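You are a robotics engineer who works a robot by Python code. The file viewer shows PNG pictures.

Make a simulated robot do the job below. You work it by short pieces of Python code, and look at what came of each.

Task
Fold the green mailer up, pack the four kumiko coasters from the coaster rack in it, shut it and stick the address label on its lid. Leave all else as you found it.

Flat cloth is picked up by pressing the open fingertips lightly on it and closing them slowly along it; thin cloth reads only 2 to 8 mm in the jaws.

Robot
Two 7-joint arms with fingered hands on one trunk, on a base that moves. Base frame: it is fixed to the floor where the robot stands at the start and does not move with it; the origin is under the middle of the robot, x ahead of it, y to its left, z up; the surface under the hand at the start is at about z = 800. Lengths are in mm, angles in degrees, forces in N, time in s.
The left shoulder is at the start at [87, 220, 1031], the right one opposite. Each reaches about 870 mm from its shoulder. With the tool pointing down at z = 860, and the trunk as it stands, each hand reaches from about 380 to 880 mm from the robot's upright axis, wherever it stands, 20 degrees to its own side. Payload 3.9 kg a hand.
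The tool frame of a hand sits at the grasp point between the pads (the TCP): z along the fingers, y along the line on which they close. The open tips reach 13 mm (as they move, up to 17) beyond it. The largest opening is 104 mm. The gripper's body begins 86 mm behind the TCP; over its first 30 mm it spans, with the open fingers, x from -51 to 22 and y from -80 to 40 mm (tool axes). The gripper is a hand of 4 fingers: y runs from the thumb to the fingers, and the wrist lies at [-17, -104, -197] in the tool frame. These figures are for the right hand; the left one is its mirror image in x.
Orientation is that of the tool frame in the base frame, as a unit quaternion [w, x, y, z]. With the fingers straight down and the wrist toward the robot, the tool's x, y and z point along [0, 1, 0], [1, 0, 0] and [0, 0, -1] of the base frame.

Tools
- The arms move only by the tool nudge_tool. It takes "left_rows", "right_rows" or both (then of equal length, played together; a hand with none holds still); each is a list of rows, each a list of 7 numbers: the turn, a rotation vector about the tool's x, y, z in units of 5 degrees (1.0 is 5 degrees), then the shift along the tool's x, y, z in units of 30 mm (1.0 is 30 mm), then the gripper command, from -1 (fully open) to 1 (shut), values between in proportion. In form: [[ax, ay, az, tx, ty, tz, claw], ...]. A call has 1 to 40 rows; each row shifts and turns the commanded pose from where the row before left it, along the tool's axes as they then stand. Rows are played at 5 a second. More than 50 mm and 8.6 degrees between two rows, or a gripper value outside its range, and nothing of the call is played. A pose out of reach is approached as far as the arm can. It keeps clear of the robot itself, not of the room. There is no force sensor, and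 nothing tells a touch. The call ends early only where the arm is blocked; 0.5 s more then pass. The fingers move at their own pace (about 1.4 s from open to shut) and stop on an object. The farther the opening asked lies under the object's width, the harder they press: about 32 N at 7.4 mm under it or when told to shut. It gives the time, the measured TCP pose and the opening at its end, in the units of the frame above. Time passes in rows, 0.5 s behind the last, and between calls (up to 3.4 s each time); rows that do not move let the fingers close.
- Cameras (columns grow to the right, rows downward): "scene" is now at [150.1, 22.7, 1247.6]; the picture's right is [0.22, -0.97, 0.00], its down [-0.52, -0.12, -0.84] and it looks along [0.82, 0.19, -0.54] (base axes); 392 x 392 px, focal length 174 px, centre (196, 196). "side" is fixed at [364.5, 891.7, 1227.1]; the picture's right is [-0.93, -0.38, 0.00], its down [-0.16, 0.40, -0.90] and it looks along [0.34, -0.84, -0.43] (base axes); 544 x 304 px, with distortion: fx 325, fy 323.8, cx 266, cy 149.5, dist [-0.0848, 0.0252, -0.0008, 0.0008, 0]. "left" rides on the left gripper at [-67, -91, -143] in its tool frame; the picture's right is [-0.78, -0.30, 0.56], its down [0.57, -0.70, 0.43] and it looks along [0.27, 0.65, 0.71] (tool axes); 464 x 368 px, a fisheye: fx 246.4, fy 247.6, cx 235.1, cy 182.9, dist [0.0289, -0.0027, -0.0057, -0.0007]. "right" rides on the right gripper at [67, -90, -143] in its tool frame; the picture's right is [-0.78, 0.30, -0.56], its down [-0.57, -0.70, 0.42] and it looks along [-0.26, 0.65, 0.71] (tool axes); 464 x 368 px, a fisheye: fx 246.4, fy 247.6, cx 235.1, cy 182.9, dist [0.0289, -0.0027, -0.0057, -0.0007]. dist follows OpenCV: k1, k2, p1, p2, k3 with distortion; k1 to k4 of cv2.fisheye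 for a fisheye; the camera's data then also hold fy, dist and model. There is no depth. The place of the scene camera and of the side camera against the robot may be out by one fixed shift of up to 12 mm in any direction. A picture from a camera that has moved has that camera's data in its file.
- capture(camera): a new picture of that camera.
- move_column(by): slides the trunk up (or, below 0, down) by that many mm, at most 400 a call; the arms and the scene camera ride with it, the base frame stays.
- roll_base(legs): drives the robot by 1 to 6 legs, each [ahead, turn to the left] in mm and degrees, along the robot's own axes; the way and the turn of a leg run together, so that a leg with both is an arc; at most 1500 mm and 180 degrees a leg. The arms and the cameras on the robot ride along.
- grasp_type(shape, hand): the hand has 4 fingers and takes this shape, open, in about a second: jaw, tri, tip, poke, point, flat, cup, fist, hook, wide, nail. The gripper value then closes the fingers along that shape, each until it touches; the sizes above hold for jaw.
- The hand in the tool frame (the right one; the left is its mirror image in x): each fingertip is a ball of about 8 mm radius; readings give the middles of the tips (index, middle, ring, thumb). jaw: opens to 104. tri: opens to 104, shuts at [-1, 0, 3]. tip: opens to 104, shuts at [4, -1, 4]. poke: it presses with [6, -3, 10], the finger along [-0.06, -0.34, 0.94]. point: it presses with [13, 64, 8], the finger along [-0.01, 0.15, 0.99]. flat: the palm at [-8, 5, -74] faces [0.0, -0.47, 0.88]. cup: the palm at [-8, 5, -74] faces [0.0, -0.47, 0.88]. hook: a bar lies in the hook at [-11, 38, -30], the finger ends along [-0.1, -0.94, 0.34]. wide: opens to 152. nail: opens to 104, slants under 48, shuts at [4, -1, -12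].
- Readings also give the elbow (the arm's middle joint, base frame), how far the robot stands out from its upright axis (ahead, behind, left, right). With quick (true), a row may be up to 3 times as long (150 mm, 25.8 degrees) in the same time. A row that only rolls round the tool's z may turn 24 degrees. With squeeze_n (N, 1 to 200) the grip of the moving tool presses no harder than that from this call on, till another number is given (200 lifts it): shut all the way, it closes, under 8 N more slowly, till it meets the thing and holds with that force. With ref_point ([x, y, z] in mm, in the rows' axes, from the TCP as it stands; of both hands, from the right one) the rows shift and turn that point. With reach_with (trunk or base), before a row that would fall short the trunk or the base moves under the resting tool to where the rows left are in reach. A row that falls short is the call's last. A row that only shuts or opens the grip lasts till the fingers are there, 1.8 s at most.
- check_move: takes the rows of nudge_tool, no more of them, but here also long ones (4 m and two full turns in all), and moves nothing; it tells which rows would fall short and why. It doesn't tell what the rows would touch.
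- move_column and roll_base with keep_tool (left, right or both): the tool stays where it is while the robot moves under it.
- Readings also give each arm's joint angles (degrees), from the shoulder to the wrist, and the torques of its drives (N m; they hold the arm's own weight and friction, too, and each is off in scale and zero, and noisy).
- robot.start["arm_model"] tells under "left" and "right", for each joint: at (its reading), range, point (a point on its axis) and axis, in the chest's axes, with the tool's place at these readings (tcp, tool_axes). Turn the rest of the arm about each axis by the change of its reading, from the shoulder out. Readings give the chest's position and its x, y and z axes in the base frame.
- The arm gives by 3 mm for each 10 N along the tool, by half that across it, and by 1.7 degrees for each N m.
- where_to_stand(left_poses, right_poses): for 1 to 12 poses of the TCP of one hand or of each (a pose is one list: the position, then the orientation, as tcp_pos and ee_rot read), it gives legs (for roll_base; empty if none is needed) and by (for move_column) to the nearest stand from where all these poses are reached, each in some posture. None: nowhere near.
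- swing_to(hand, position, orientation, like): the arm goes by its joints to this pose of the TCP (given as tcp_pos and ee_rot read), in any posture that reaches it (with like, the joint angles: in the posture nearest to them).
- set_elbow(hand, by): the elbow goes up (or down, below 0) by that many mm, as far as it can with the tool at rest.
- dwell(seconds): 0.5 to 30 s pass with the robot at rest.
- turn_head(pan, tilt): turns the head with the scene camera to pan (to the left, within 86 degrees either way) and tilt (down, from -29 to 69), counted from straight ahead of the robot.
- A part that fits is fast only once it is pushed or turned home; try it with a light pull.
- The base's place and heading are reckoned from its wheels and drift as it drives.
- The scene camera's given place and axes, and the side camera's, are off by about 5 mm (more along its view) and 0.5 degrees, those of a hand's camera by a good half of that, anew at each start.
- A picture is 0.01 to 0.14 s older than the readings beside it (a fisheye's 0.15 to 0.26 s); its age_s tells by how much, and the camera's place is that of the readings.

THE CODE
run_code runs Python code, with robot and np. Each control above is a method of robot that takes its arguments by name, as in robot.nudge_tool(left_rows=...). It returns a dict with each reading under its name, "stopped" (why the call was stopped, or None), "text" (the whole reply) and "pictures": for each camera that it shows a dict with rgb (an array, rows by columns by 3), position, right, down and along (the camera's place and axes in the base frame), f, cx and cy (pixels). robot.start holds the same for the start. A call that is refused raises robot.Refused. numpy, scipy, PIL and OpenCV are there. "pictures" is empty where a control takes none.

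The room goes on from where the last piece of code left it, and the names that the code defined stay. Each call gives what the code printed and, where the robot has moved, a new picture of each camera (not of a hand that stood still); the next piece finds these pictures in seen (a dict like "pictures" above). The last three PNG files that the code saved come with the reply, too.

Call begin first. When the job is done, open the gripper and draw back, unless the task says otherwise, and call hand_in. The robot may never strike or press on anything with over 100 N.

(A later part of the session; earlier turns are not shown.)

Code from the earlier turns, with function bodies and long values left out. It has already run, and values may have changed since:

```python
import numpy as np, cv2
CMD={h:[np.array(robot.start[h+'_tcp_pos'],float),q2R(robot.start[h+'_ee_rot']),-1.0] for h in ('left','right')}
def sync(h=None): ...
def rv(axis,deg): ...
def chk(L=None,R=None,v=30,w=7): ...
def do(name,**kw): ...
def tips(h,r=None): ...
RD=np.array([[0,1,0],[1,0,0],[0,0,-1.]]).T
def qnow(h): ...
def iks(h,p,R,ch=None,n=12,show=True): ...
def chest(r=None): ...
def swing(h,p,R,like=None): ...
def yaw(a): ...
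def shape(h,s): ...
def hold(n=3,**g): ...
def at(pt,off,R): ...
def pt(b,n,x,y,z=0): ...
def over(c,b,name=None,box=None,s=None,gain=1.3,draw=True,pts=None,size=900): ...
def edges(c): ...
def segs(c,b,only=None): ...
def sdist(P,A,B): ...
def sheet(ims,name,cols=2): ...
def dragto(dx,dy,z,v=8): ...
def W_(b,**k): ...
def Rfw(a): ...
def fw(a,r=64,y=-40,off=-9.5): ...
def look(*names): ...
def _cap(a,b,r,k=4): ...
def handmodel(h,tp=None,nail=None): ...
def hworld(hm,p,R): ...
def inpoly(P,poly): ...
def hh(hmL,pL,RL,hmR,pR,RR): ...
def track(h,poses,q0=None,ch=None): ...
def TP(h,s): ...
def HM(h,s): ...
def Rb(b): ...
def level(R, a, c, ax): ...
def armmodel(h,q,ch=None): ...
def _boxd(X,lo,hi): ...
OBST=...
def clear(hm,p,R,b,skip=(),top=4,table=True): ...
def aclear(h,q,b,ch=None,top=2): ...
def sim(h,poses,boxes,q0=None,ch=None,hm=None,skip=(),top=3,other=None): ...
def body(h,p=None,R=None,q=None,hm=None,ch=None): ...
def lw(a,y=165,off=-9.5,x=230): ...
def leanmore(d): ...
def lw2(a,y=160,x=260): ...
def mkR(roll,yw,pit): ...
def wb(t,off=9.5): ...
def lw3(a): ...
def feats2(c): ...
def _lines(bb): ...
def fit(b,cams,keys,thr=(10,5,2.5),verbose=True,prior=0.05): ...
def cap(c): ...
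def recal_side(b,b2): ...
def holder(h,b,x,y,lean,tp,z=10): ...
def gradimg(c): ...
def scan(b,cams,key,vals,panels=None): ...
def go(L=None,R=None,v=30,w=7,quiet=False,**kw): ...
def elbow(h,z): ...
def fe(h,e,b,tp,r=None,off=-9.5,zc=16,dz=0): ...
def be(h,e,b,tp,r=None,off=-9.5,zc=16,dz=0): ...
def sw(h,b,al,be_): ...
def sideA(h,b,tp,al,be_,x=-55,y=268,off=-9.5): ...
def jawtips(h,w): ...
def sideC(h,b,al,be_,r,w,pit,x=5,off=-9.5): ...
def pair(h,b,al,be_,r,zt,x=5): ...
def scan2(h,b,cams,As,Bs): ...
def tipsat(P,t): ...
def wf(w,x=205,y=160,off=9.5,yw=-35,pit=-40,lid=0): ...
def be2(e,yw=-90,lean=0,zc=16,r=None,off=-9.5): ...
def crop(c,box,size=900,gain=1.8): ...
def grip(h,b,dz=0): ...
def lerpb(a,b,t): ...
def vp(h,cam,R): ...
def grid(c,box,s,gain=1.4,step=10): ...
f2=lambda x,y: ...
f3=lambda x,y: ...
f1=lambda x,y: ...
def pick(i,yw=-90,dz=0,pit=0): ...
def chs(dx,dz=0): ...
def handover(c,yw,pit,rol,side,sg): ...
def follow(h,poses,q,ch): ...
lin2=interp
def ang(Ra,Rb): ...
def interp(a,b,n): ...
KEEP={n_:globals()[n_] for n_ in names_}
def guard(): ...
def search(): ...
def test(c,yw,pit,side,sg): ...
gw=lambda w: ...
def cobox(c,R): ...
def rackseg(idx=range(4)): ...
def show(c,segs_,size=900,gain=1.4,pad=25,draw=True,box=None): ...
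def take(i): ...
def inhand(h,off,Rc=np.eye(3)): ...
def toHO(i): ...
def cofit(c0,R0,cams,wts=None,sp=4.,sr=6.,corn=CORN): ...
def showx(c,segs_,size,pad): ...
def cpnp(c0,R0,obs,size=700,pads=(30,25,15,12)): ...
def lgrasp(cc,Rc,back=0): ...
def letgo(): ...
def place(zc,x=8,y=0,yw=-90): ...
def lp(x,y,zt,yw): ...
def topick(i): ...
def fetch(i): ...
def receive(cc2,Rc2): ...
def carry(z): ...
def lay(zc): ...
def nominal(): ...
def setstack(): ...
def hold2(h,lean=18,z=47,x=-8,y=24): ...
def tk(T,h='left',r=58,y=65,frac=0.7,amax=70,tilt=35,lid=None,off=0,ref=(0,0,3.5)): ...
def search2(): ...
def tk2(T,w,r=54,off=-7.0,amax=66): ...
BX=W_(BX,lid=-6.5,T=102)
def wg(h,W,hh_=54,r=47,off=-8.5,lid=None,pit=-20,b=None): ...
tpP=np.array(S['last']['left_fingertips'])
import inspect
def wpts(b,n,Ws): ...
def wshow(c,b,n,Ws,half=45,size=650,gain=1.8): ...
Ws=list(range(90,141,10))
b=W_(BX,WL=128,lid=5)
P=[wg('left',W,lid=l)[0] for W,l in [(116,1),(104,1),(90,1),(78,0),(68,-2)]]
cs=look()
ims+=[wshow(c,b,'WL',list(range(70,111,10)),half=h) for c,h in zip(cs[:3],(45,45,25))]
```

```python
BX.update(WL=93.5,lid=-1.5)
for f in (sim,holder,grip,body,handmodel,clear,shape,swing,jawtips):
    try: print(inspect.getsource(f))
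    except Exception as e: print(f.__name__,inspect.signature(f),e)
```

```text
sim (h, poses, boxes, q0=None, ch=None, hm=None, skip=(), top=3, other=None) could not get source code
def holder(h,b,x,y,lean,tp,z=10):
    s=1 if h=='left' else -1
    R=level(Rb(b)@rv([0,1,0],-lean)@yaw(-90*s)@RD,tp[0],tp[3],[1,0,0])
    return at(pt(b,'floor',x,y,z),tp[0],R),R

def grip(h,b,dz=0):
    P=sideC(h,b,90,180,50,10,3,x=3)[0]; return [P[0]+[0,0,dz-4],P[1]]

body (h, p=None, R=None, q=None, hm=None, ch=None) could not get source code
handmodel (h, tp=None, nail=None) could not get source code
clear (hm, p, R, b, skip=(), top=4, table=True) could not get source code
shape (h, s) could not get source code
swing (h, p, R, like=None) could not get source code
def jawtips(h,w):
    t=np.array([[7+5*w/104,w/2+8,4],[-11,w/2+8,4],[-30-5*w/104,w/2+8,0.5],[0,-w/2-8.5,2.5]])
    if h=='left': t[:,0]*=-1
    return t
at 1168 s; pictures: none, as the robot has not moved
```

```python
def hold3(h,x,y,yw,lean=0,z=45.75,w=40):
    # index tip at floor coords (x,y); yw = yaw of the hand (0: wrist toward the robot)
    tp=jawtips(h,w)
    R=level(Rb(BX)@rv([0,1,0],-lean)@yaw(yw)@RD,tp[0],tp[3],[1,0,0]) if abs(yw)>45 else Rb(BX)@yaw(yw)@rv([0,1,0],-lean)@RD
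    return at(pt(BX,'floor',x,y,z),tp[0],R),R
hmL=handmodel('left',jawtips('left',40))
for args in [dict(x=-8,y=-10,yw=-90,lean=14),dict(x=-8,y=-10,yw=-90,lean=24),dict(x=-8,y=-10,yw=-65,lean=18),dict(x=-5,y=-10,yw=-50,lean=15),dict(x=20,y=10,yw=-30,lean=0),dict(x=20,y=10,yw=-30,lean=4),dict(x=25,y=0,yw=-10,lean=3)]:
    p,R=hold3('left',**args)
    tp=jawtips('left',40)
    print(args,np.round([p+R@t-[BX['x'],BX['y'],0] for t in tp]).tolist())
    for bb in (BX,W_(BX,lid=10)):
        print('   ',clear(hmL,p,R,bb,skip=('floor',),top=4))
    print('   ',iks('left',p,R))
```

```text
3.22062566, -50.08665629, 125.60636736,  17.95423324, -62.5792421 ,  -4.51907358]), array([[-478.57763327,  157.82430494,  407.02564   ],
       [-474.42495376,  227.16167781,  407.48283842],
       [-456.26892495,  274.23415003,  336.85842928],
       [-393.91635922,  363.62642623,  163.73925637],
       [-330.46767285,  269.98554787,  165.95353926],
       [-179.25658241,   98.0216388 ,  236.98672321],
       [-152.94992973,   70.66488705,  197.29133503]])), (array([ 43.24944797,  54.62555227, -79.52668701, 126.63592349,  16.35078222, -46.79476059,  30.38497867]), array([[-478.57763327,  157.82430494,  407.02564   ],
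       [-464.81403552,  225.70252812,  412.3437525 ],
       [-417.77920965,  291.15400763,  380.1394063 ],
       [-291.89092808,  424.32915598,  289.22479663],
       [-256.74656676,  324.58684899,  249.027213  ],
       [-179.25763714,   98.02048585,  236.98681863],
       [-152.94992973,   70.66488705,  197.29133503]]))]
{'x': -5, 'y': -10, 'yw': -50, 'lean': 15} [[-5.0, -10.0, 47.0], [10.0, 3.0, 51.0], [25.0, 16.0, 59.0], [-35.0, 39.0, 47.0]]
    [('t0-stack', 0), ('t3-stack', 0), ('t1-stack', 4), ('f0-stack', 7)]
    [('t0-stack', 0), ('t3-stack', 0), ('t1-stack', 4), ('f0-stack', 7)]
   left [6, 21, -47, 124, 5, -71, 3] margin 20 elbow [-428.  309.  133.] wrist [-190.   79.  241.]
   left [75, 53, -91, 118, -144, 46, -128] margin 20 elbow [-216.  382.  403.] wrist [-190.   79.  241.]
   left [32, 47, -70, 126, 13, -61, 36] margin 18 elbow [-317.  404.  236.] wrist [-190.   79.  241.]
    [(array([  5.62480368,  20.87113456, -46.72524985, 123.62558204,   5.48243322, -71.39180934,   2.71603491]), array([[-478.57763327,  157.82430494,  407.02564   ],
       [-476.88599598,  227.26675473,  407.10619445],
       [-468.31853467,  258.14514174,  326.44271546],
       [-427.90730436,  309.29294893,  132.53272069],
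       [-357.34211648,  221.72285038,  144.83333505],
       [-190.15078294,   79.13049559,  240.73587291],
       [-160.57091156,   57.72855609,  199.71028443]])), (array([  75.14960053,   53.07312268,  -91.32313076,  117.8746794 , -144.30155952,   46.21514084, -128.29949019]), array([[-478.57763327,  157.82430494,  407.02564   ],
       [-459.01807666,  222.86260415,  421.61037658],
       [-391.27199559,  277.08654686,  419.62763591],
       [-216.46818844,  382.0333094 ,  402.86393712],
       [-173.45103201,  287.07602653,  358.90835595],
       [-190.15352596,   79.13275146,  240.732718  ],
       [-160.57091156,   57.72855609,  199.71028443]])), (array([ 32.31550279,  46.50835376, -69.73944438, 126.28863751,  12.55142384, -60.87946967,  36.39261665]), array([[-478.57763327,  157.82430494,  407.02564   ],
       [-467.91164103,  226.39708099,  410.05217618],
       [-427.57486645,  286.09199048,  361.65147537],
       [-317.44325849,  403.82530787,  235.72163374],
       [-279.06879027,  299.97753557,  212.43160547],
       [-190.15158612,   79.12921744,  240.73596043],
       [-160.57091156,   57.72855609,  199.71028443]]))]
{'x': 20, 'y': 10, 'yw': -30, 'lean': 0} [[20.0, 10.0, 47.0], [30.0, 27.0, 47.0], [40.0, 45.0, 51.0], [-24.0, 46.0, 49.0]]
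    [('t0-stack', 0), ('t1-stack', 0), ('t3-stack', 2), ('t2-stack', 4)]
    [('t0-stack', 0), ('t1-stack', 0), ('t3-stack', 2), ('t2-stack', 4)]
   left [81, 53, -96, 113, -136, 45, -111] margin 28 elbow [-212.  377.  427.] wrist [-163.   87.  248.]
   left [31, 45, -64, 124, 18, -67, 51] margin 20 elbow [-319.  399.  230.] wrist [-163.   87.  248.]
    [(array([  80.96291109,   53.49661455,  -96.28158204,  113.12394115, -135.57808134,   44.98177426, -110.67941382]), array([[-478.57763327,  157.82430494,  407.02564   ],
       [-458.58395991,  222.26206879,  423.55801225],
       [-389.74745701,  274.90613405,  428.4516068 ],
       [-212.28248173,  376.67000993,  427.0091746 ],
       [-160.91699549,  288.45019741,  378.24197649],
       [-162.81483132,   87.45612844,  247.54144165],
       [-134.19324984,   70.92785542,  203.68128029]])), (array([ 30.94520599,  44.94159814, -63.81313702, 123.82577268,  18.49478598, -66.66556952,  51.43323222]), array([[-478.57763327,  157.82430494,  407.02564   ],
       [-468.3303949 ,  226.47130325,  409.80597142],
       [-428.93947846,  284.7394342 ,  358.94994858],
       [-319.3808095 ,  399.19726279,  229.54860986],
       [-271.69931592,  298.09414437,  212.11427466],
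       [-162.81226543,   87.45276037,  247.54438496],
       [-134.19324984,   70.92785542,  203.68128029]]))]
{'x': 20, 'y': 10, 'yw': -30, 'lean': 4} [[20.0, 10.0, 47.0], [30.0, 27.0, 47.0], [40.0, 45.0, 51.0], [-24.0, 46.0, 45.0]]
    [('t3-stack', -2), ('t0-stack', 0), ('t1-stack', 0), ('t2-stack', 4)]
    [('t3-stack', -2), ('t0-stack', 0), ('t1-stack', 0), ('t2-stack', 4)]
   left [7, 23, -44, 122, 5, -71, 24] margin 22 elbow [-421.  318.  137.] wrist [-175.   94.  238.]
   left [70, 56, -87, 116, -144, 48, -113] margin 20 elbow [-230.  399.  388.] wrist [-175.   94.  238.]
   left [26, 45, -63, 124, 12, -63, 51] margin 20 elbow [-338.  402.  218.] wrist [-175.   94.  238.]
    [(array([  6.72138879,  22.62580342, -44.34973978, 121.87476072,   5.37917844, -71.34713037,  24.35485403]), array([[-478.57763327,  157.82430494,  407.02564   ],
       [-476.49497911,  227.25607142,  407.14660539],
       [-466.31638186,  260.55673789,  327.6425378 ],
       [-421.22427491,  318.25529472,  136.62532656],
       [-346.85564106,  233.50898879,  145.93383425],
       [-174.64470484,   94.28524456,  237.81971548],
       [-143.44604719,   76.26969387,  196.36890887]])), (array([  69.76425177,   55.87726995,  -86.54880438,  116.08226817, -143.53721752,   48.21750495, -113.10588503]), array([[-478.57763327,  157.82430494,  407.02564   ],
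       [-459.60257029,  223.40393242,  419.85185472],
       [-396.27068817,  282.43579354,  413.69197817],
       [-230.40995814,  399.36511564,  387.83414735],
       [-178.13481954,  307.73944426,  346.95119828],
       [-174.64771987,   94.28734975,  237.81653084],
       [-143.44604719,   76.26969387,  196.36890887]])), (array([ 26.49205409,  44.72121693, -62.6327411 , 124.24825032,  12.2777173 , -63.389722  ,  51.17350009]), array([[-478.57763327,  157.82430494,  407.02564   ],
       [-469.73161716,  226.69153662,  409.07304313],
       [-435.4993526 ,  285.54575151,  355.2446614 ],
       [-337.94251655,  401.82885479,  218.09753014],
       [-288.46734009,  301.79401026,  199.53528964],
       [-174.64525144,   94.28416595,  237.81977274],
       [-143.44604719,   76.26969387,  196.36890887]]))]
{'x': 25, 'y': 0, 'yw': -10, 'lean': 3} [[25.0, 0.0, 47.0], [28.0, 20.0, 47.0], [32.0, 40.0, 51.0], [-29.0, 19.0, 46.0]]
    [('t3-stack', -1), ('t0-stack', 0), ('t1-stack', 0), ('t2-stack', 4)]
    [('t3-stack', -1), ('t0-stack', 0), ('t1-stack', 0), ('t2-stack', 4)]
   left [12, 19, -53, 117, -9, -82, 50] margin 27 elbow [-397.  299.  136.] wrist [-192.   39.  240.]
   left [101, 36, -113, 112, -138, 56, -68] margin 26 elbow [-180.  274.  492.] wrist [-192.   39.  240.]
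    [(array([ 11.85577377,  19.47772926, -53.02980507, 117.33313143,  -9.14520512, -81.53897432,  50.33802541]), array([[-478.57763327,  157.82430494,  407.02564   ],
       [-474.67808277,  227.17669651,  407.43048749],
       [-456.77475952,  255.68678951,  327.43030187],
       [-397.31192818,  298.63244187,  136.45978103],
       [-335.97827107,  203.72962856,  142.01733857],
       [-192.07777464,   39.08490588,  240.33832825],
       [-157.31713782,   32.95455958,  198.265458  ]])), (array([ 101.05398877,   36.12461613, -113.34546211,  112.43824887, -137.90431989,   55.57519319,  -67.84863044]), array([[-478.57763327,  157.82430494,  407.02564   ],
       [-458.70002049,  220.14331696,  430.40470108],
       [-378.28273579,  242.75195044,  453.98427715],
       [-179.6169273 ,  273.6715457 ,  491.78652275],
       [-150.88292385,  188.07072615,  423.62106245],
       [-192.07989488,   39.08816281,  240.33610181],
       [-157.31713782,   32.95455958,  198.265458  ]]))]
at 1168 s; pictures: none, as the robot has not moved
```

```python
for args in [dict(x=-8,y=-10,yw=-90,lean=14),dict(x=-8,y=-10,yw=-90,lean=22),dict(x=-8,y=-10,yw=-70,lean=16),dict(x=-5,y=-15,yw=-55,lean=12),dict(x=10,y=-10,yw=-40,lean=2),dict(x=20,y=0,yw=-30,lean=2)]:
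    p,R=hold3('left',**args)
    tp=jawtips('left',40)
    print(args,np.round([p+R@t-[BX['x'],BX['y'],0] for t in tp]).tolist())
    for bb in (BX,W_(BX,lid=10)):
        print('   ',clear(hmL,p,R,bb,skip=('floor','stack'),top=4))
print(CMD['left'][0],qnow('left'),qnow('right'))
```

```text
{'x': -8, 'y': -10, 'yw': -90, 'lean': 14} [[-8.0, -10.0, 47.0], [11.0, -10.0, 52.0], [31.0, -10.0, 60.0], [1.0, 46.0, 47.0]]
    [('wrist-WL', 4), ('wrist-T', 11), ('palm-WL', 21), ('palm-T', 35)]
    [('wrist-T', -17), ('wrist-WL', -14), ('palm-WL', 14), ('palm-T', 16)]
{'x': -8, 'y': -10, 'yw': -90, 'lean': 22} [[-8.0, -10.0, 47.0], [10.0, -10.0, 55.0], [29.0, -10.0, 66.0], [2.0, 46.0, 47.0]]
    [('wrist-WL', 20), ('palm-WL', 31), ('wrist-T', 31), ('t0-table', 39)]
    [('wrist-WL', 0), ('wrist-T', 1), ('palm-WL', 17), ('palm-T', 20)]
{'x': -8, 'y': -10, 'yw': -70, 'lean': 16} [[-8.0, -10.0, 47.0], [10.0, -3.0, 52.0], [28.0, 4.0, 61.0], [-19.0, 46.0, 47.0]]
    [('th-F', 34), ('t3-table', 39), ('t0-table', 39), ('f2-B', 42)]
    [('wrist-T', 15), ('wrist-WL', 22), ('palm-T', 27), ('palm-WL', 33)]
{'x': -5, 'y': -15, 'yw': -55, 'lean': 12} [[-5.0, -15.0, 47.0], [11.0, -4.0, 50.0], [27.0, 8.0, 57.0], [-31.0, 36.0, 47.0]]
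    [('th-F', 28), ('f2-lid', 36), ('f2-B', 37), ('t0-table', 39)]
    [('wrist-T', 21), ('th-F', 28), ('palm-T', 30), ('f2-lid', 33)]
{'x': 10, 'y': -10, 'yw': -40, 'lean': 2} [[10.0, -10.0, 47.0], [23.0, 5.0, 47.0], [36.0, 21.0, 51.0], [-28.0, 33.0, 47.0]]
    [('f2-lid', 17), ('f2-B', 17), ('f1-lid', 32), ('f1-B', 32)]
    [('wrist-T', 8), ('f2-lid', 15), ('f2-B', 17), ('wrist-WL', 21)]
{'x': 20, 'y': 0, 'yw': -30, 'lean': 2} [[20.0, 0.0, 47.0], [30.0, 17.0, 47.0], [40.0, 35.0, 51.0], [-24.0, 36.0, 47.0]]
    [('f2-lid', 10), ('f2-B', 11), ('f1-lid', 23), ('f1-B', 23)]
    [('f2-lid', 9), ('wrist-T', 10), ('f2-B', 11), ('palm-lid', 18)]
[-29.06991268 183.2587129  118.35539381] [ 20.   54.3 -17.1 103.7 108.2 -71.4 -61.2] [ 24.1  48.8 -47.4 122.8  61.1 -52.9 -35.6]
at 1168 s; pictures: none, as the robot has not moved
```

```python
pHL,RHL=hold3('left',x=-5,y=-15,yw=-58,lean=13)
pH,RH=hold2('right',lean=14,x=-8,y=10)
hmR=handmodel('right',jawtips('right',40))
# right: out of the box and to the right side
PR1=[[pH+[0,0,12],RH],[pH+[-18,0,68],RH],[pH+[-18,-230,75],RH]]
def dense(A,n=5):
    out=[]
    for a,b_ in zip(A[:-1],A[1:]): out+=lin2(a[:2],b_[:2],n)
    return out
D=dense([[pH,RH]]+PR1,4)
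print(len(D))
sim('right',D,[BX]*len(D),q0=qnow('right'),hm=hmR,skip=('floor','stack'));
pw,Rw,_=wg('right',0,off=-24,lid=-1.5)[0]
print(pw)
hmPR=handmodel('right',tpP*[-1,1,1])
D=dense([PR1[-1],[pw+[-110,-75,25],Rw],[pw+[0,-75,10],Rw],[pw,Rw]],4)
sim('right',D,[BX]*len(D),q0=qnow('right'),hm=hmPR,skip=('floor','stack'));
```

```text
12
  [24, 49, -47, 123, 61, -55, -35] m20  [('wr-T', 14), ('wr-WR', 61)] [('wrist-T', 10), ('palm-T', 33), ('t2-B', 40)] 
  [24, 48, -46, 123, 61, -56, -35] m20  [('wr-T', 15), ('wr-WR', 62)] [('wrist-T', 9), ('palm-T', 30), ('t2-B', 40)] 
  [24, 48, -46, 124, 61, -56, -35] m20  [('wr-T', 16), ('wr-WR', 62)] [('wrist-T', 8), ('palm-T', 27), ('t2-B', 40)] 
  [24, 48, -45, 124, 61, -57, -35] m20  [('wr-T', 18), ('wr-WR', 63)] [('wrist-T', 6), ('palm-T', 25), ('t2-B', 41)] 
  [23, 47, -43, 126, 61, -60, -34] m18  [('wr-T', 27), ('wr-lid', 72)] [('wrist-T', 6), ('palm-T', 18), ('t2-lid', 46)] 
  [21, 46, -40, 128, 60, -64, -34] m16  [('wr-T', 38), ('wr-lid', 81)] [('wrist-T', 10), ('palm-T', 15), ('f2-T', 36)] 
  [19, 42, -35, 130, 59, -69, -35] m14  [('wr-T', 50), ('wr-lid', 90)] [('palm-T', 14), ('wrist-T', 19), ('f2-T', 26)] 
  [16, 37, -31, 131, 57, -75, -36] m12  [('wr-T', 63), ('wr-lid', 101)] [('palm-T', 12), ('f2-T', 21), ('wrist-T', 29)] 
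  [9, 39, -21, 133, 64, -79, -44] m11  [('wr-T', 97), ('wr-WR', 116)] [('palm-T', 11), ('f2-T', 20), ('t3-SR', 29)] 
  [5, 48, -12, 133, 75, -76, -50] m11  [('wr-WR', 135), ('wr-T', 142)] [('palm-T', 18), ('f2-T', 23), ('t0-SR', 30)] 
  [0, 60, -6, 130, 88, -71, -57] m13  [('wr-WR', 169), ('wr-T', 187)] [('t0-OR', 49), ('t0-SR', 49), ('f0-OR', 51)] 
  [-5, 67, 1, 126, 99, -69, -67] m18  [('wr-cardB', 211), ('wr-WR', 211)] [('f2-WR', 72), ('t2-WR', 76), ('palm-WR', 91)] 
[  39.41353585 -224.89989961  110.21495382]
  [3, 72, -5, 116, 111, -71, -70] m27  [('wr-cardB', 181), ('wr-cardC', 203)] [('f2-WR', 79), ('t0-OR', 85), ('t0-SR', 85)] 
  [10, 68, -7, 107, 116, -81, -70] m33  [('wr-cardB', 150), ('wr-cardC', 172)] [('f2-WR', 79), ('palm-WR', 85), ('f1-WR', 94)] 
  [17, 67, -13, 96, 123, -87, -72] m27  [('wr-cardB', 119), ('wr-cardC', 143)] [('f2-WR', 82), ('palm-WR', 89), ('f0-WR', 94)] 
  [26, 67, -22, 85, 130, -93, -73] m21  [('wr-cardB', 88), ('wr-cardC', 117)] [('f2-WR', 87), ('f0-WR', 91), ('t0-WR', 94)] 
  [34, 65, -28, 76, 130, -94, -76] m20  [('wr-cardB', 65), ('wr-cardC', 90)] [('f0-WR', 70), ('t0-WR', 72), ('wrist-cardB', 73)] 
  [42, 62, -35, 67, 130, -96, -79] m19  [('wr-cardB', 44), ('wr-cardC', 63)] [('wrist-cardB', 50), ('f0-WR', 54), ('t0-WR', 54)] 
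  [51, 57, -42, 55, 131, -98, -83] m17  [('wr-cardB', 27), ('wr-cardC', 36)] [('wrist-cardB', 27), ('palm-cardB', 32), ('wrist-cardC', 34)] 
  [61, 49, -50, 35, 131, -102, -89] m12  [('wr-cardC', 7), ('wr-cardB', 18)] [('wrist-cardC', 6), ('wrist-cardB', 9), ('palm-cardB', 13)] 
  [58, 50, -47, 42, 129, -99, -86] m15  [('wr-cardC', 8), ('wr-cardB', 15)] [('wrist-cardB', 6), ('wrist-cardC', 6), ('palm-cardB', 17)] 
  [56, 49, -44, 47, 128, -97, -83] m18  [('wr-cardC', 8), ('wr-cardB', 13)] [('wrist-cardC', 6), ('wrist-cardB', 8), ('t0-WR', 21)] 
  [54, 49, -42, 51, 126, -95, -80] m20  [('wr-cardC', 8), ('wr-cardB', 10)] [('wrist-cardC', 6), ('t0-WR', 15), ('wrist-cardB', 15)] 
  [52, 48, -40, 54, 124, -93, -78] m21  [('wr-cardB', 7), ('wr-cardC', 8)] [('wrist-cardC', 6), ('t0-WR', 15), ('f0-WR', 16)]
at 1168 s; pictures: none, as the robot has not moved
```

```python
def wg2(h,W,roll,yw,pit,hh_=54,r=47,off=-8.5,lid=None):
    s=1 if h=='left' else -1; n='WL' if s>0 else 'WR'; tp=tpP*[s,1,1]
    bb=W_(BX,**{n:W})
    if lid is not None: bb['lid']=lid
    R=Rb(BX)@rv([0,1,0],roll)@yaw(-s*yw)@rv([0,1,0],pit)@RD
    return [at(pt(bb,n,156.3+hh_,s*(110.5+r),off),tp[0],R),R,-1],bb
print(OBST.keys() if isinstance(OBST,dict) else OBST)
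res=[]
for roll in (0,6,12,18):
  for yw in (65,75,85,95):
    for pit in (-25,-15,-5,5):
      for r_ in (47,53):
        (p,R,_),bb=wg2('right',0,roll,yw,pit,r=r_,off=-14)
        c=clear(hmPR,p,R,bb,skip=('floor','stack'),top=12)
        cc=min([v for k,v in c if 'card' in k]+[99])
        cb=min([v for k,v in c if 'card' not in k and not k.startswith(('t0','f0'))]+[99])
        f0=min([v for k,v in c if k.startswith(('f0'))]+[99])
        wr=p+R@np.array([-17,-104,-197])
        res.append((min(cc/2,cb,f0+6),roll,yw,pit,r_,cc,cb,f0,np.round(wr).tolist()))
res.sort(key=lambda a:-a[0])
for a in res[:22]: print(a)
```

```text
dict_keys(['table', 'table2', 'strips', 'card2', 'rack', 'disp', 'wall', 'cardA', 'cardB', 'cardC', 'wallR', 'stack'])
(13, 18, 85, -15, 53, 37, 15, 7, [73.0, -387.0, 272.0])
(12, 12, 85, -15, 53, 51, 14, 6, [59.0, -387.0, 277.0])
(12, 18, 75, -25, 53, 58, 14, 6, [21.0, -407.0, 249.0])
(12, 18, 85, -5, 53, 32, 12, 7, [86.0, -358.0, 304.0])
(12, 18, 95, 5, 53, 37, 13, 6, [122.0, -318.0, 323.0])
(11.5, 12, 95, -5, 53, 23, 15, 6, [99.0, -353.0, 304.0])
(11, 6, 95, -15, 47, 30, 11, 5, [80.0, -376.0, 277.0])
(11, 6, 95, -15, 53, 30, 17, 5, [80.0, -382.0, 277.0])
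(11, 12, 75, -25, 53, 99, 14, 5, [9.0, -407.0, 248.0])
(11, 12, 75, -15, 53, 99, 11, 6, [22.0, -385.0, 285.0])
(11, 12, 85, -25, 47, 32, 11, 5, [49.0, -403.0, 240.0])
(11, 12, 85, -25, 53, 32, 17, 5, [49.0, -409.0, 240.0])
(11, 12, 85, -5, 53, 51, 11, 6, [68.0, -358.0, 310.0])
(11, 12, 95, 5, 53, 52, 11, 5, [102.0, -318.0, 332.0])
(11, 18, 65, -25, 53, 99, 11, 6, [-17.0, -398.0, 261.0])
(11, 18, 75, -15, 53, 99, 11, 7, [38.0, -385.0, 284.0])
(11.0, 18, 85, -25, 47, 22, 11, 6, [60.0, -403.0, 236.0])
(11.0, 18, 85, -25, 53, 22, 17, 6, [60.0, -409.0, 236.0])
(10, 6, 85, -15, 53, 63, 14, 4, [43.0, -387.0, 281.0])
(10, 6, 85, -5, 53, 99, 10, 4, [49.0, -358.0, 315.0])
(10, 6, 95, -5, 53, 41, 13, 4, [81.0, -353.0, 311.0])
(10, 12, 95, -5, 47, 25, 10, 6, [99.0, -347.0, 304.0])
at 1168 s; pictures: none, as the robot has not moved
```

```python
def wR(W,off=-8.5,lid=None):
    l=np.interp(W,[0,15,90,120,130],[-1.5,6,6,3,0.5]) if lid is None else lid
    return wg2('right',W,np.interp(W,[0,70],[12,0]),np.interp(W,[0,60,130],[80,84,68]),np.interp(W,[0,60],[-22,-20]),r=np.interp(W,[0,70],[52,47]),off=off,lid=l)
pw,Rw,_=wR(0,off=-22)[0]
D=dense([PR1[-1],[pw+[-100,-70,20],Rw],[pw+[-5,-60,5],Rw],[pw,Rw]],3)
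sim('right',D,[BX]*len(D),q0=np.array([-5,67,1,126,99,-69,-67.]),hm=hmPR,skip=('floor','stack'));
print()
A=[wR(W) for W in (0,15,30,50,70,90,110,128)]
sim('right',[a[0] for a in A],[a[1] for a in A],q0=np.array([35,55,-28,80,118,-88,-70.]),hm=hmPR,skip=('floor','stack'),top=4);
print('left')
pl,Rl=CMD['left'][:2]
PL1=[[pl+[-25,45,25],Rl],[pHL+[-35,170,95],RHL],[pHL+[-30,0,72],RHL],[pHL+[-8,0,30],RHL],[pHL,RHL]]
D=dense([[pl,Rl]]+PL1,3)
sim('left',D,[BX]*len(D),q0=qnow('left'),hm=hmL,skip=('floor','stack'));
```

```text
[0, 66, 0, 117, 108, -74, -66] m27  [('wr-cardB', 184), ('wr-cardA', 205)] [('f2-WR', 81), ('palm-WR', 89), ('t0-OR', 89)] 
  [4, 64, 0, 107, 114, -80, -63] m35  [('wr-cardB', 158), ('wr-cardA', 181)] [('f2-WR', 87), ('f0-WR', 90), ('t0-WR', 91)] 
  [9, 62, -2, 97, 119, -85, -61] m30  [('wr-cardB', 133), ('wr-cardA', 156)] [('f0-WR', 86), ('t0-WR', 87), ('f2-WR', 99)] 
  [17, 61, -8, 90, 119, -85, -62] m29  [('wr-cardB', 103), ('wr-cardA', 136)] [('f0-WR', 60), ('t0-WR', 61), ('f2-WR', 87)] 
  [25, 59, -14, 82, 118, -86, -64] m29  [('wr-cardB', 75), ('wr-cardC', 106)] [('t0-WR', 42), ('f0-WR', 42), ('wrist-cardB', 73)] 
  [33, 56, -20, 72, 117, -86, -67] m28  [('wr-cardB', 48), ('wr-cardC', 75)] [('t0-WR', 39), ('f0-WR', 40), ('wrist-cardB', 43)] 
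  [32, 54, -19, 75, 116, -85, -65] m30  [('wr-cardB', 45), ('wr-cardC', 73)] [('t0-WR', 23), ('f0-WR', 23), ('wrist-cardB', 41)] 
  [32, 53, -19, 77, 114, -83, -62] m31  [('wr-cardB', 42), ('wr-cardC', 71)] [('f0-WR', 13), ('t0-WR', 13), ('t3-WR', 34)] 
  [32, 51, -19, 79, 112, -82, -60] m33  [('wr-cardB', 40), ('wr-cardC', 69)] [('t0-WR', 13), ('f0-WR', 13), ('t3-WR', 15)] 

  [29, 53, -18, 83, 112, -81, -59] m34  [('wr-cardB', 50), ('wr-cardC', 82)] [('t0-WR', -1), ('f0-WR', 0), ('t3-WR', 14), ('th-WR', 20)] 
  [24, 54, -15, 90, 112, -80, -60] m34  [('wr-cardB', 68), ('wr-cardC', 103)] [('t0-WR', -1), ('f0-WR', 1), ('t3-WR', 15), ('th-WR', 21)] 
  [21, 54, -13, 94, 111, -79, -61] m36  [('wr-cardB', 80), ('wr-cardC', 116)] [('t0-WR', -1), ('f0-WR', 1), ('t3-WR', 19), ('th-WR', 25)] 
  [17, 54, -11, 99, 109, -77, -62] m37  [('wr-cardB', 95), ('wr-cardA', 127)] [('t0-WR', -1), ('f0-WR', 0), ('t3-WR', 25), ('th-WR', 31)] 
  [12, 53, -9, 106, 105, -73, -60] m37  [('wr-cardB', 116), ('wr-cardA', 139)] [('t0-WR', -1), ('f0-WR', 0), ('t3-WR', 31), ('th-WR', 37)] 
  [8, 53, -8, 113, 101, -68, -54] m31  [('wr-cardB', 138), ('wr-cardA', 153)] [('t0-WR', -1), ('f0-WR', 0), ('t3-WR', 36), ('f0-lid', 37)] 
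  [5, 53, -9, 118, 95, -63, -47] m26  [('wr-cardB', 156), ('wr-cardA', 167)] [('t0-WR', -1), ('f0-WR', 0), ('f0-T', 30), ('f2-WR', 34)] 
  [5, 52, -11, 121, 89, -58, -41] m23  [('fore-T', 157), ('wr-T', 158)] [('t0-WR', -1), ('f0-WR', 0), ('f0-T', 22), ('f2-lid', 23)] 
left
  [18, 54, -13, 104, 108, -75, -61] m39  [('fore-T', 214), ('fore-lid', 216)] [('f2-WL', 54), ('f2-lid', 54), ('f0-WL', 55)] 
  [16, 55, -10, 106, 109, -77, -61] m38  [('fore2-strips', 227), ('wr-strips', 232)] [('f2-WL', 69), ('f2-lid', 70), ('f0-WL', 70)] 
  [14, 57, -7, 106, 111, -78, -62] m37  [('wr-strips', 232), ('fore2-strips', 233)] [('f2-WL', 85), ('f0-WL', 86), ('f1-WL', 86)] 
  [4, 62, -6, 123, 99, -65, -47] m20  [('fore-T', 230), ('wr-T', 231)] [('f0-WL', 64), ('f1-WL', 66), ('f2-WL', 68)] 
  [-3, 46, -2, 137, 71, -75, -31] m6  [('wr-T', 216), ('wr-WL', 216)] [('f1-WL', 50), ('f0-WL', 52), ('f2-WL', 52)] 
  [-4, -13, -5, 141, 16, -109, -53] m3 UNREACH 11 2 [('fore2-F', 194), ('fore-F', 194)] [('f2-WL', 42), ('f1-WL', 45), ('f0-WL', 53)] 
  [-7, -9, -18, 141, 11, -101, -44] m3  [('wr-T', 169), ('wr-WL', 172)] [('f2-WL', 10), ('t2-WL', 19), ('f2-T', 27)] 
  [-7, -4, -29, 137, 7, -95, -34] m6  [('wr-T', 137), ('wr-WL', 142)] [('palm-T', 22), ('f2-T', 24), ('t3-SL', 41)] 
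  [0, 3, -39, 133, 5, -89, -20] m11  [('wr-T', 116), ('wr-WL', 125)] [('palm-T', 22), ('f2-T', 26), ('t3-F', 40)] 
  [1, 7, -39, 131, 8, -85, -17] m13  [('wr-T', 102), ('wr-WL', 111)] [('palm-T', 21), ('f2-T', 27), ('t3-F', 34)] 
  [3, 12, -40, 129, 11, -82, -14] m14  [('wr-T', 88), ('wr-WL', 96)] [('palm-T', 26), ('t3-F', 33), ('th-F', 34)] 
  [5, 16, -41, 127, 13, -78, -10] m16  [('wr-T', 75), ('wr-WL', 82)] [('palm-T', 34), ('th-F', 34), ('t3-F', 38)] 
  [6, 19, -43, 126, 14, -75, -8] m17  [('wr-T', 69), ('wr-WL', 75)] [('th-F', 34), ('t3-F', 40), ('palm-T', 41)] 
  [8, 22, -44, 125, 15, -72, -6] m19  [('wr-T', 63), ('wr-WL', 68)] [('th-F', 31), ('f2-lid', 40), ('f2-B', 41)] 
  [9, 24, -46, 124, 16, -69, -4] m20  [('wr-T', 58), ('wr-WL', 62)] [('th-F', 29), ('f2-lid', 37), ('f2-B', 38)]
at 1168 s; pictures: none, as the robot has not moved
```

```python
g40=CMD['right'][2]
go(R=[[pH+[0,0,6],RH,g40],[pH+[-8,0,30],RH,g40],[pH+[-24,0,66],RH,g40]],v=14)
go(R=[[pH+[-24,-120,70],RH,g40],[pH+[-22,-235,75],RH,g40]],v=22)
go(L=[[pl+[-25,45,25],Rl,-1]],v=15)
r=do('move_column',by=70,keep_tool='both'); sync()
print(chest()[0])
cs=look()
b=W_(BX)
b['lid']=scan(b,[cs[2],cs[3]],'lid',np.arange(-12,14,1.))
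sheet([over(c,b,size=700) for c in cs],'a.png',2)
```

```text
right p [-104.8  -28.2  115.7] err [ 0.   1.  -1.6] rot 0.4 w 39.5 q [26, 53, -43, 134, 62, -60, -27]
right p [-103.5 -263.6  125.2] err [-0.6  0.6 -1.1] rot 0.3 w 39.5 q [-6, 81, -2, 126, 109, -58, -70]
left p [-55.4 228.7 142.2] err [-1.4  0.5 -1.2] rot 0.4 w 0.2 q [13, 60, -8, 107, 114, -75, -63]
[-544.90485684    3.05519141  475.8       ]
Traceback (most recent call last):
  File "code192", line 9, in <module>
    b['lid']=scan(b,[cs[2],cs[3]],'lid',np.arange(-12,14,1.))
             ~~~~^^^^^^^^^^^^^^^^^^^^^^^^^^^^^^^^^^^^^^^^^^^^
  File "code189", line 8, in dense
    for a,b_ in zip(A[:-1],A[1:]): out+=lin2(a[:2],b_[:2],n)
                                        ~~~~^^^^^^^^^^^^^^^^
  File "code136", line 4, in interp
    rv_=Rot.from_matrix(B[1]@A[1].T).as_rotvec()
                        ~~~~^~~~~~~
TypeError: unsupported operand type(s) for @: 'numpy.float64' and 'numpy.float64'
at 1177 s; pictures: scene, right, left, side
```

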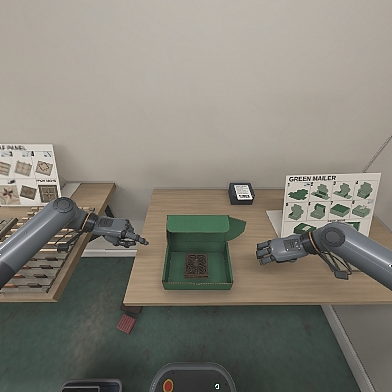

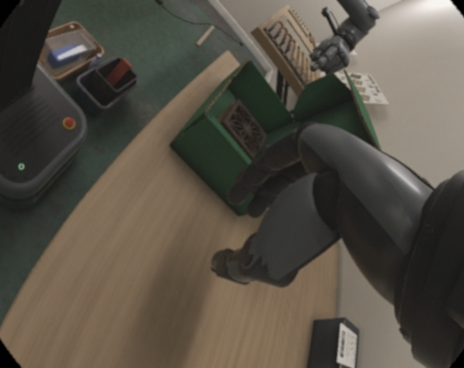

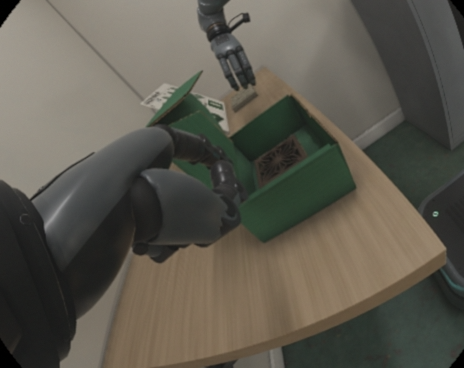

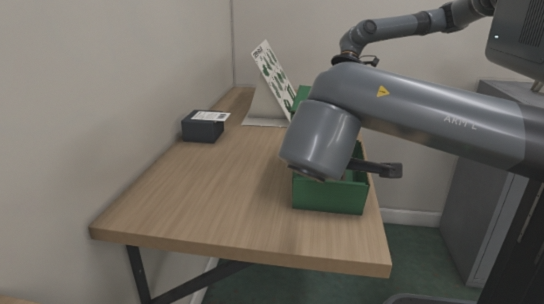

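```python
wayp=dense
try:
    print(guard())
except Exception as e: print('guard',e)
print(dense is wayp)
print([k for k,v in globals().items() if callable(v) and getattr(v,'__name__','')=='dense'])
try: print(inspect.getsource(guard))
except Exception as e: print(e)
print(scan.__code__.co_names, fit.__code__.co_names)
```

```text
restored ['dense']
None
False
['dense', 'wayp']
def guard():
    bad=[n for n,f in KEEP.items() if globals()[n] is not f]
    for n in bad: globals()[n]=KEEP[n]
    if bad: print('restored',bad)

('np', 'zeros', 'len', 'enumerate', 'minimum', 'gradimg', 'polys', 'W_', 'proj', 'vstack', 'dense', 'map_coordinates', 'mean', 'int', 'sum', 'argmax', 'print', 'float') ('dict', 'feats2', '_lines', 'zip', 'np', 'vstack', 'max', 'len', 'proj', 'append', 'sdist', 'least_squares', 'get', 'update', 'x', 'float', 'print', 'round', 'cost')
at 1177 s; pictures: none, as the robot has not moved
```

```python
KEEP['wayp']=wayp
b=W_(BX)
b['lid']=scan(b,[cs[0],cs[1],cs[2]],'lid',np.arange(-12,14,1.))
sheet([over(c,b,size=700) for c in cs],'a.png',2)
pl2,Rl2=CMD['left'][:2]
PL1=[[pHL+[-45,175,85],RHL],[pHL+[-38,10,70],RHL],[pHL+[-8,0,30],RHL],[pHL,RHL]]
D=wayp([[pl2,Rl2]]+PL1,3)
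sim('left',D,[BX]*len(D),q0=qnow('left'),hm=hmL,skip=('floor','stack'));
print()
A=[wR(W) for W in (0,30,70,110,128)]
sim('right',[a[0] for a in A],[a[1] for a in A],q0=np.array([35,55,-28,80,118,-88,-70.]),hm=hmPR,skip=('floor','stack'),top=4);
```

```text
lid best 1.0 per cam [np.float64(9.0), np.float64(-8.0), np.float64(0.0)]
  [2, 61, -13, 119, 97, -59, -55] m24  [('fore-T', 228), ('fore-WL', 231)] [('f0-WL', 67), ('f1-WL', 68), ('f2-WL', 70)] 
  [-9, 54, -12, 133, 69, -58, -36] m11  [('wr-WL', 218), ('wr-T', 218)] [('f1-WL', 56), ('f2-WL', 56), ('f0-WL', 59)] 
  [-18, -4, -8, 139, 23, -91, -54] m4  [('fore-T', 208), ('wr-T', 209)] [('f2-WL', 51), ('f1-WL', 55), ('t0-OL', 56)] 
  [-18, -3, -19, 137, 15, -86, -48] m6  [('wr-T', 175), ('wr-WL', 178)] [('f2-WL', 18), ('t2-WL', 32), ('f1-WL', 37)] 
  [-16, 2, -30, 134, 9, -80, -37] m10  [('wr-T', 145), ('wr-WL', 149)] [('palm-T', 31), ('t3-SL', 34), ('t3-IL', 34)] 
  [-8, 10, -40, 129, 6, -75, -21] m15  [('wr-T', 123), ('wr-WL', 131)] [('palm-T', 30), ('f2-T', 34), ('t3-F', 34)] 
  [-4, 15, -42, 126, 8, -72, -16] m17  [('wr-T', 107), ('wr-WL', 114)] [('palm-T', 26), ('t3-F', 29), ('f2-T', 32)] 
  [0, 19, -44, 123, 10, -68, -11] m20  [('wr-T', 91), ('wr-WL', 98)] [('palm-T', 28), ('t3-F', 30), ('th-F', 31)] 
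  [3, 22, -46, 120, 12, -64, -7] m23  [('wr-T', 75), ('wr-WL', 82)] [('palm-T', 34), ('th-F', 34), ('t3-F', 38)] 
  [5, 24, -48, 119, 12, -62, -5] m25  [('wr-T', 69), ('wr-WL', 75)] [('th-F', 34), ('t3-F', 40), ('palm-T', 41)] 
  [7, 26, -49, 117, 13, -59, -3] m26  [('wr-T', 63), ('wr-WL', 68)] [('th-F', 31), ('f2-lid', 40), ('f2-B', 41)] 
  [8, 27, -51, 115, 13, -57, -1] m28  [('wr-T', 57), ('wr-WL', 62)] [('th-F', 29), ('f2-lid', 37), ('f2-B', 38)] 

  [28, 47, -21, 76, 109, -79, -67] m35  [('wr-cardB', 51), ('wr-cardC', 84)] [('t0-WR', -1), ('f0-WR', 0), ('t3-WR', 14), ('th-WR', 20)] 
  [19, 49, -16, 87, 107, -77, -68] m38  [('wr-cardB', 82), ('wr-cardC', 118)] [('t0-WR', -1), ('f0-WR', 1), ('t3-WR', 19), ('th-WR', 25)] 
  [11, 49, -13, 100, 102, -71, -68] m43  [('wr-cardB', 117), ('wr-cardA', 139)] [('t0-WR', -1), ('f0-WR', 0), ('t3-WR', 31), ('th-WR', 37)] 
  [4, 49, -14, 112, 93, -59, -56] m32  [('wr-cardB', 157), ('fore-T', 166)] [('t0-WR', -1), ('f0-WR', 0), ('f0-T', 30), ('f2-WR', 34)] 
  [3, 48, -16, 115, 87, -55, -49] m29  [('fore-T', 155), ('wr-T', 158)] [('t0-WR', -1), ('f0-WR', 0), ('f0-T', 22), ('f2-lid', 23)]
at 1177 s; pictures: a.png
```

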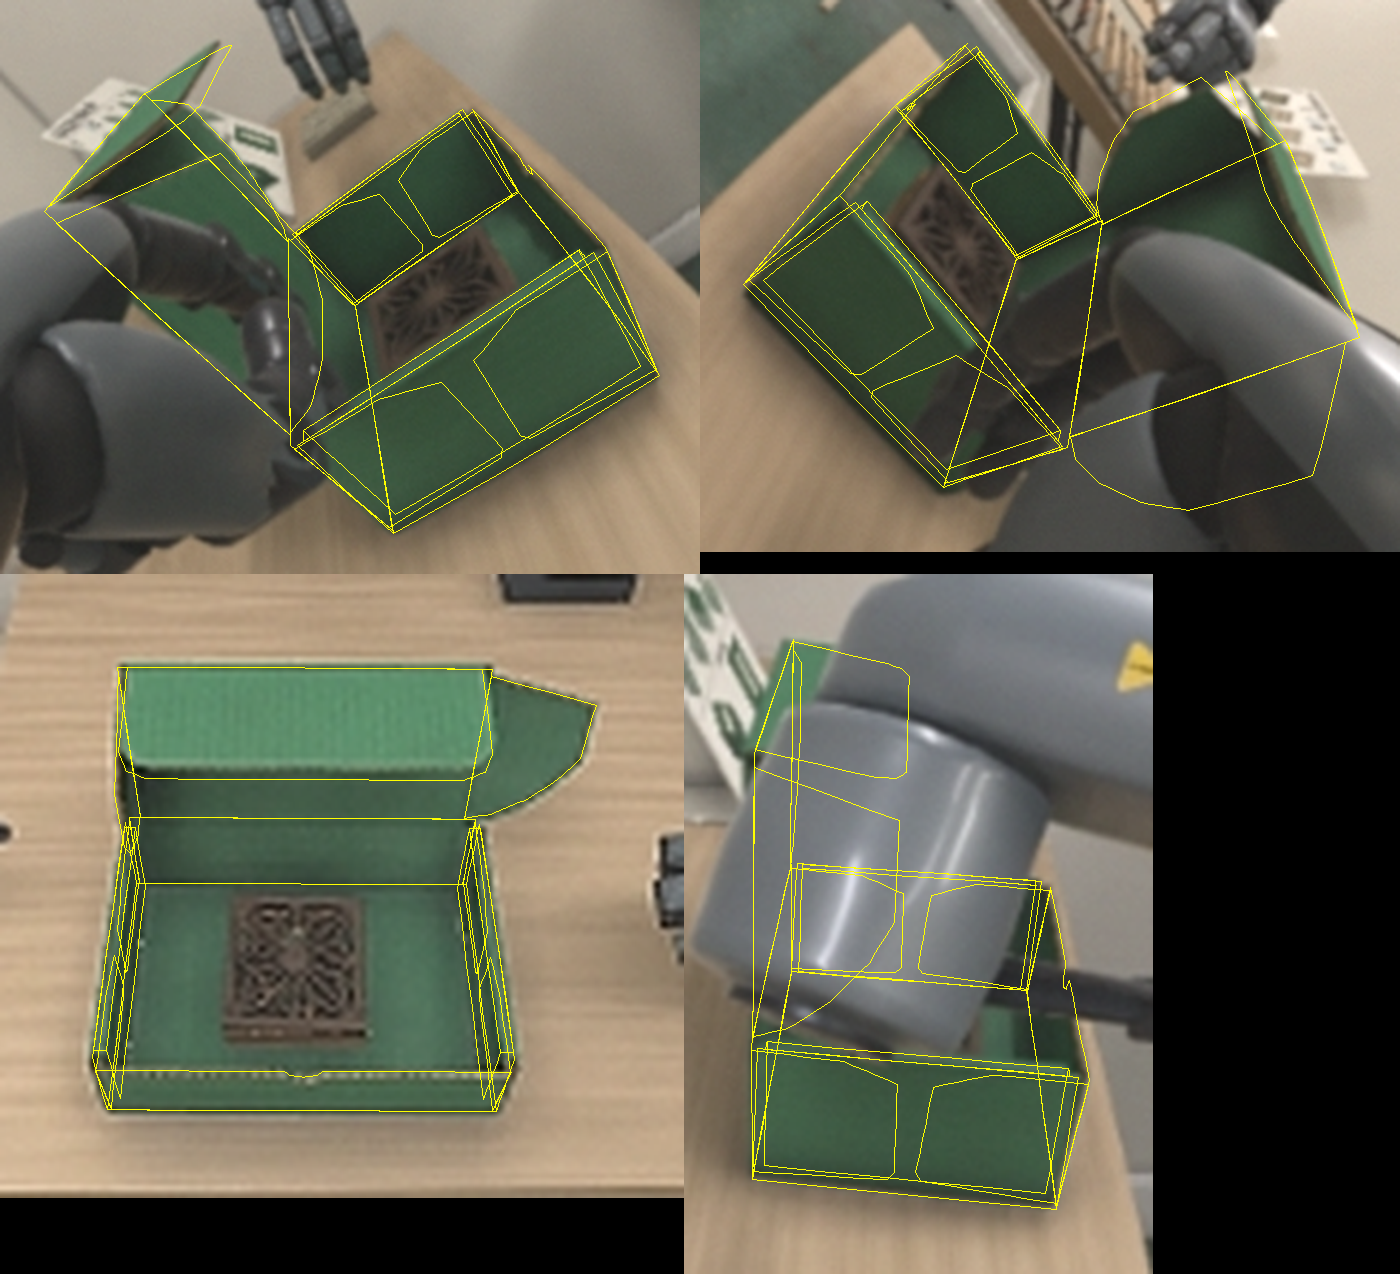

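```python
guard()
BX['lid']=-2
_,Rm=hold3('left',x=-5,y=-15,yw=-78,lean=13)
PL1=[[pHL+[-42,190,72],Rm],[pHL+[-42,90,70],Rm],[pHL+[-36,5,66],RHL]]
D=wayp([[pl2,Rl2]]+PL1,3)
sim('left',D,[BX]*len(D),q0=qnow('left'),hm=hmL,skip=('floor','stack'));
print(chk(L=[a+[gw(40)] for a in PL1]))
```

```text
[4, 59, -13, 115, 101, -65, -63] m29  [('fore-T', 230), ('fore-WL', 234)] [('f2-WL', 71), ('f1-WL', 72), ('f0-WL', 74)] 
  [-3, 62, -14, 127, 87, -57, -54] m17  [('wr-WL', 222), ('wr-T', 222)] [('f2-WL', 59), ('f1-WL', 65), ('t0-OL', 72)] 
  [-14, 38, -8, 135, 60, -73, -53] m8  [('wr-WL', 214), ('wr-T', 215)] [('t0-OL', 57), ('t0-SL', 57), ('f0-OL', 57)] 
  [-13, 20, -10, 135, 47, -85, -57] m8  [('wr-T', 190), ('wr-WL', 190)] [('t0-OL', 34), ('t0-SL', 34), ('f2-WL', 36)] 
  [-12, 14, -15, 135, 39, -86, -56] m9  [('wr-T', 167), ('wr-WL', 168)] [('t0-SL', 29), ('t0-IL', 29), ('f2-WL', 30)] 
  [-11, 11, -21, 134, 34, -85, -54] m10  [('wr-T', 145), ('wr-WL', 146)] [('t3-SL', 29), ('t3-OL', 29), ('t3-IL', 32)] 
  [-12, 7, -27, 133, 23, -82, -46] m11  [('wr-T', 132), ('wr-WL', 134)] [('t3-SL', 28), ('t3-IL', 28), ('t3-OL', 31)] 
  [-10, 9, -34, 131, 14, -78, -34] m13  [('wr-T', 123), ('wr-WL', 127)] [('t3-F', 33), ('palm-T', 34), ('f2-T', 39)] 
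  [-6, 11, -42, 128, 6, -74, -18] m16  [('wr-T', 119), ('wr-WL', 127)] [('palm-T', 30), ('t3-F', 32), ('f2-T', 35)] 
every row is in reach
left fingertips at the last pose, as now bent (base frame): [[469.0, 127.0, 920.0], [428.0, 189.0, 975.0], [438.0, 204.0, 984.0], [438.0, 144.0, 942.0]]
{'stopped': None, 'text': 'every row is in reach\nleft fingertips at the last pose, as now bent (base frame): [[469.0, 127.0, 920.0], [428.0, 189.0, 975.0], [438.0, 204.0, 984.0], [438.0, 144.0, 942.0]]', 'every row is in reach': '', 'left fingertips at the last pose, as now bent (base frame)': [[469.0, 127.0, 920.0], [428.0, 189.0, 975.0], [438.0, 204.0, 984.0], [438.0, 144.0, 942.0]], 'pictures': {}}
at 1177 s; pictures: scene, side
```

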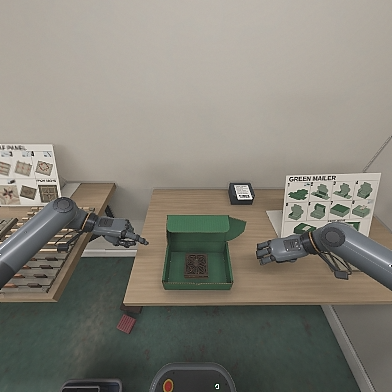

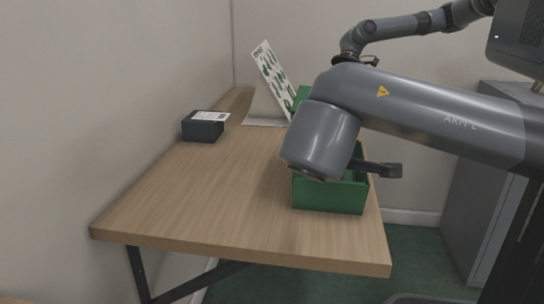

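```python
shape('left','jaw'); shape('right','point'); do('dwell',seconds=0.8)
g40=gw(40)
hold(6,left=g40)
go(L=[a+[g40] for a in PL1],v=20,w=5)
go(L=[[pHL+[-8,0,28],RHL,g40],[pHL+[0,0,7],RHL,g40]],v=12)
print(tips('left')-[BX['x'],BX['y'],0]); print(tips('right'))
cs=look()
sheet([over(c,BX,size=700) for c in cs],'a.png',2)
```

```text
left jaw [[-12.2, 58.4, 3.4], [10.2, 51.0, 4.8], [33.2, 51.8, 1.9], [-1.4, -56.5, 3.0]]
right point [[12.5, 65.9, -2.5], [-11.3, -6.6, -50.2], [-29.7, -11.3, -55.0], [21.4, 32.0, -26.7]]
left w 40.5 [[-8.8, 27.9, 3.6], [10.5, 28.1, 4.0], [31.6, 28.2, 1.9], [0.1, -27.9, 1.9]]
left p [-132.2    5.8  118.9] err [-2.  -1.4  1.8] rot 0.2 w 40.5 q [6, 30, -50, 130, 12, -68, 2]
left p [-95.8   2.4  59.5] err [-1.6  0.1  1.4] rot 0.1 w 40.5 q [8, 28, -51, 117, 13, -58, 0]
[[ -6.64621674 -14.73471482  55.90140725]
 [  9.48384087  -4.65731455  59.21158024]
 [ 26.56712111   6.32464278  65.30978894]
 [-28.60274467  37.03659614  54.92557832]]
[[-116.49882827 -201.31681406  126.05186643]
 [-104.68524623 -275.06459304  181.32757877]
 [ -87.60622096 -278.84494147  191.51511339]
 [-126.98303486 -236.06805647  148.50854835]]
at 1189 s; pictures: scene, right, left, side, a.png
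```

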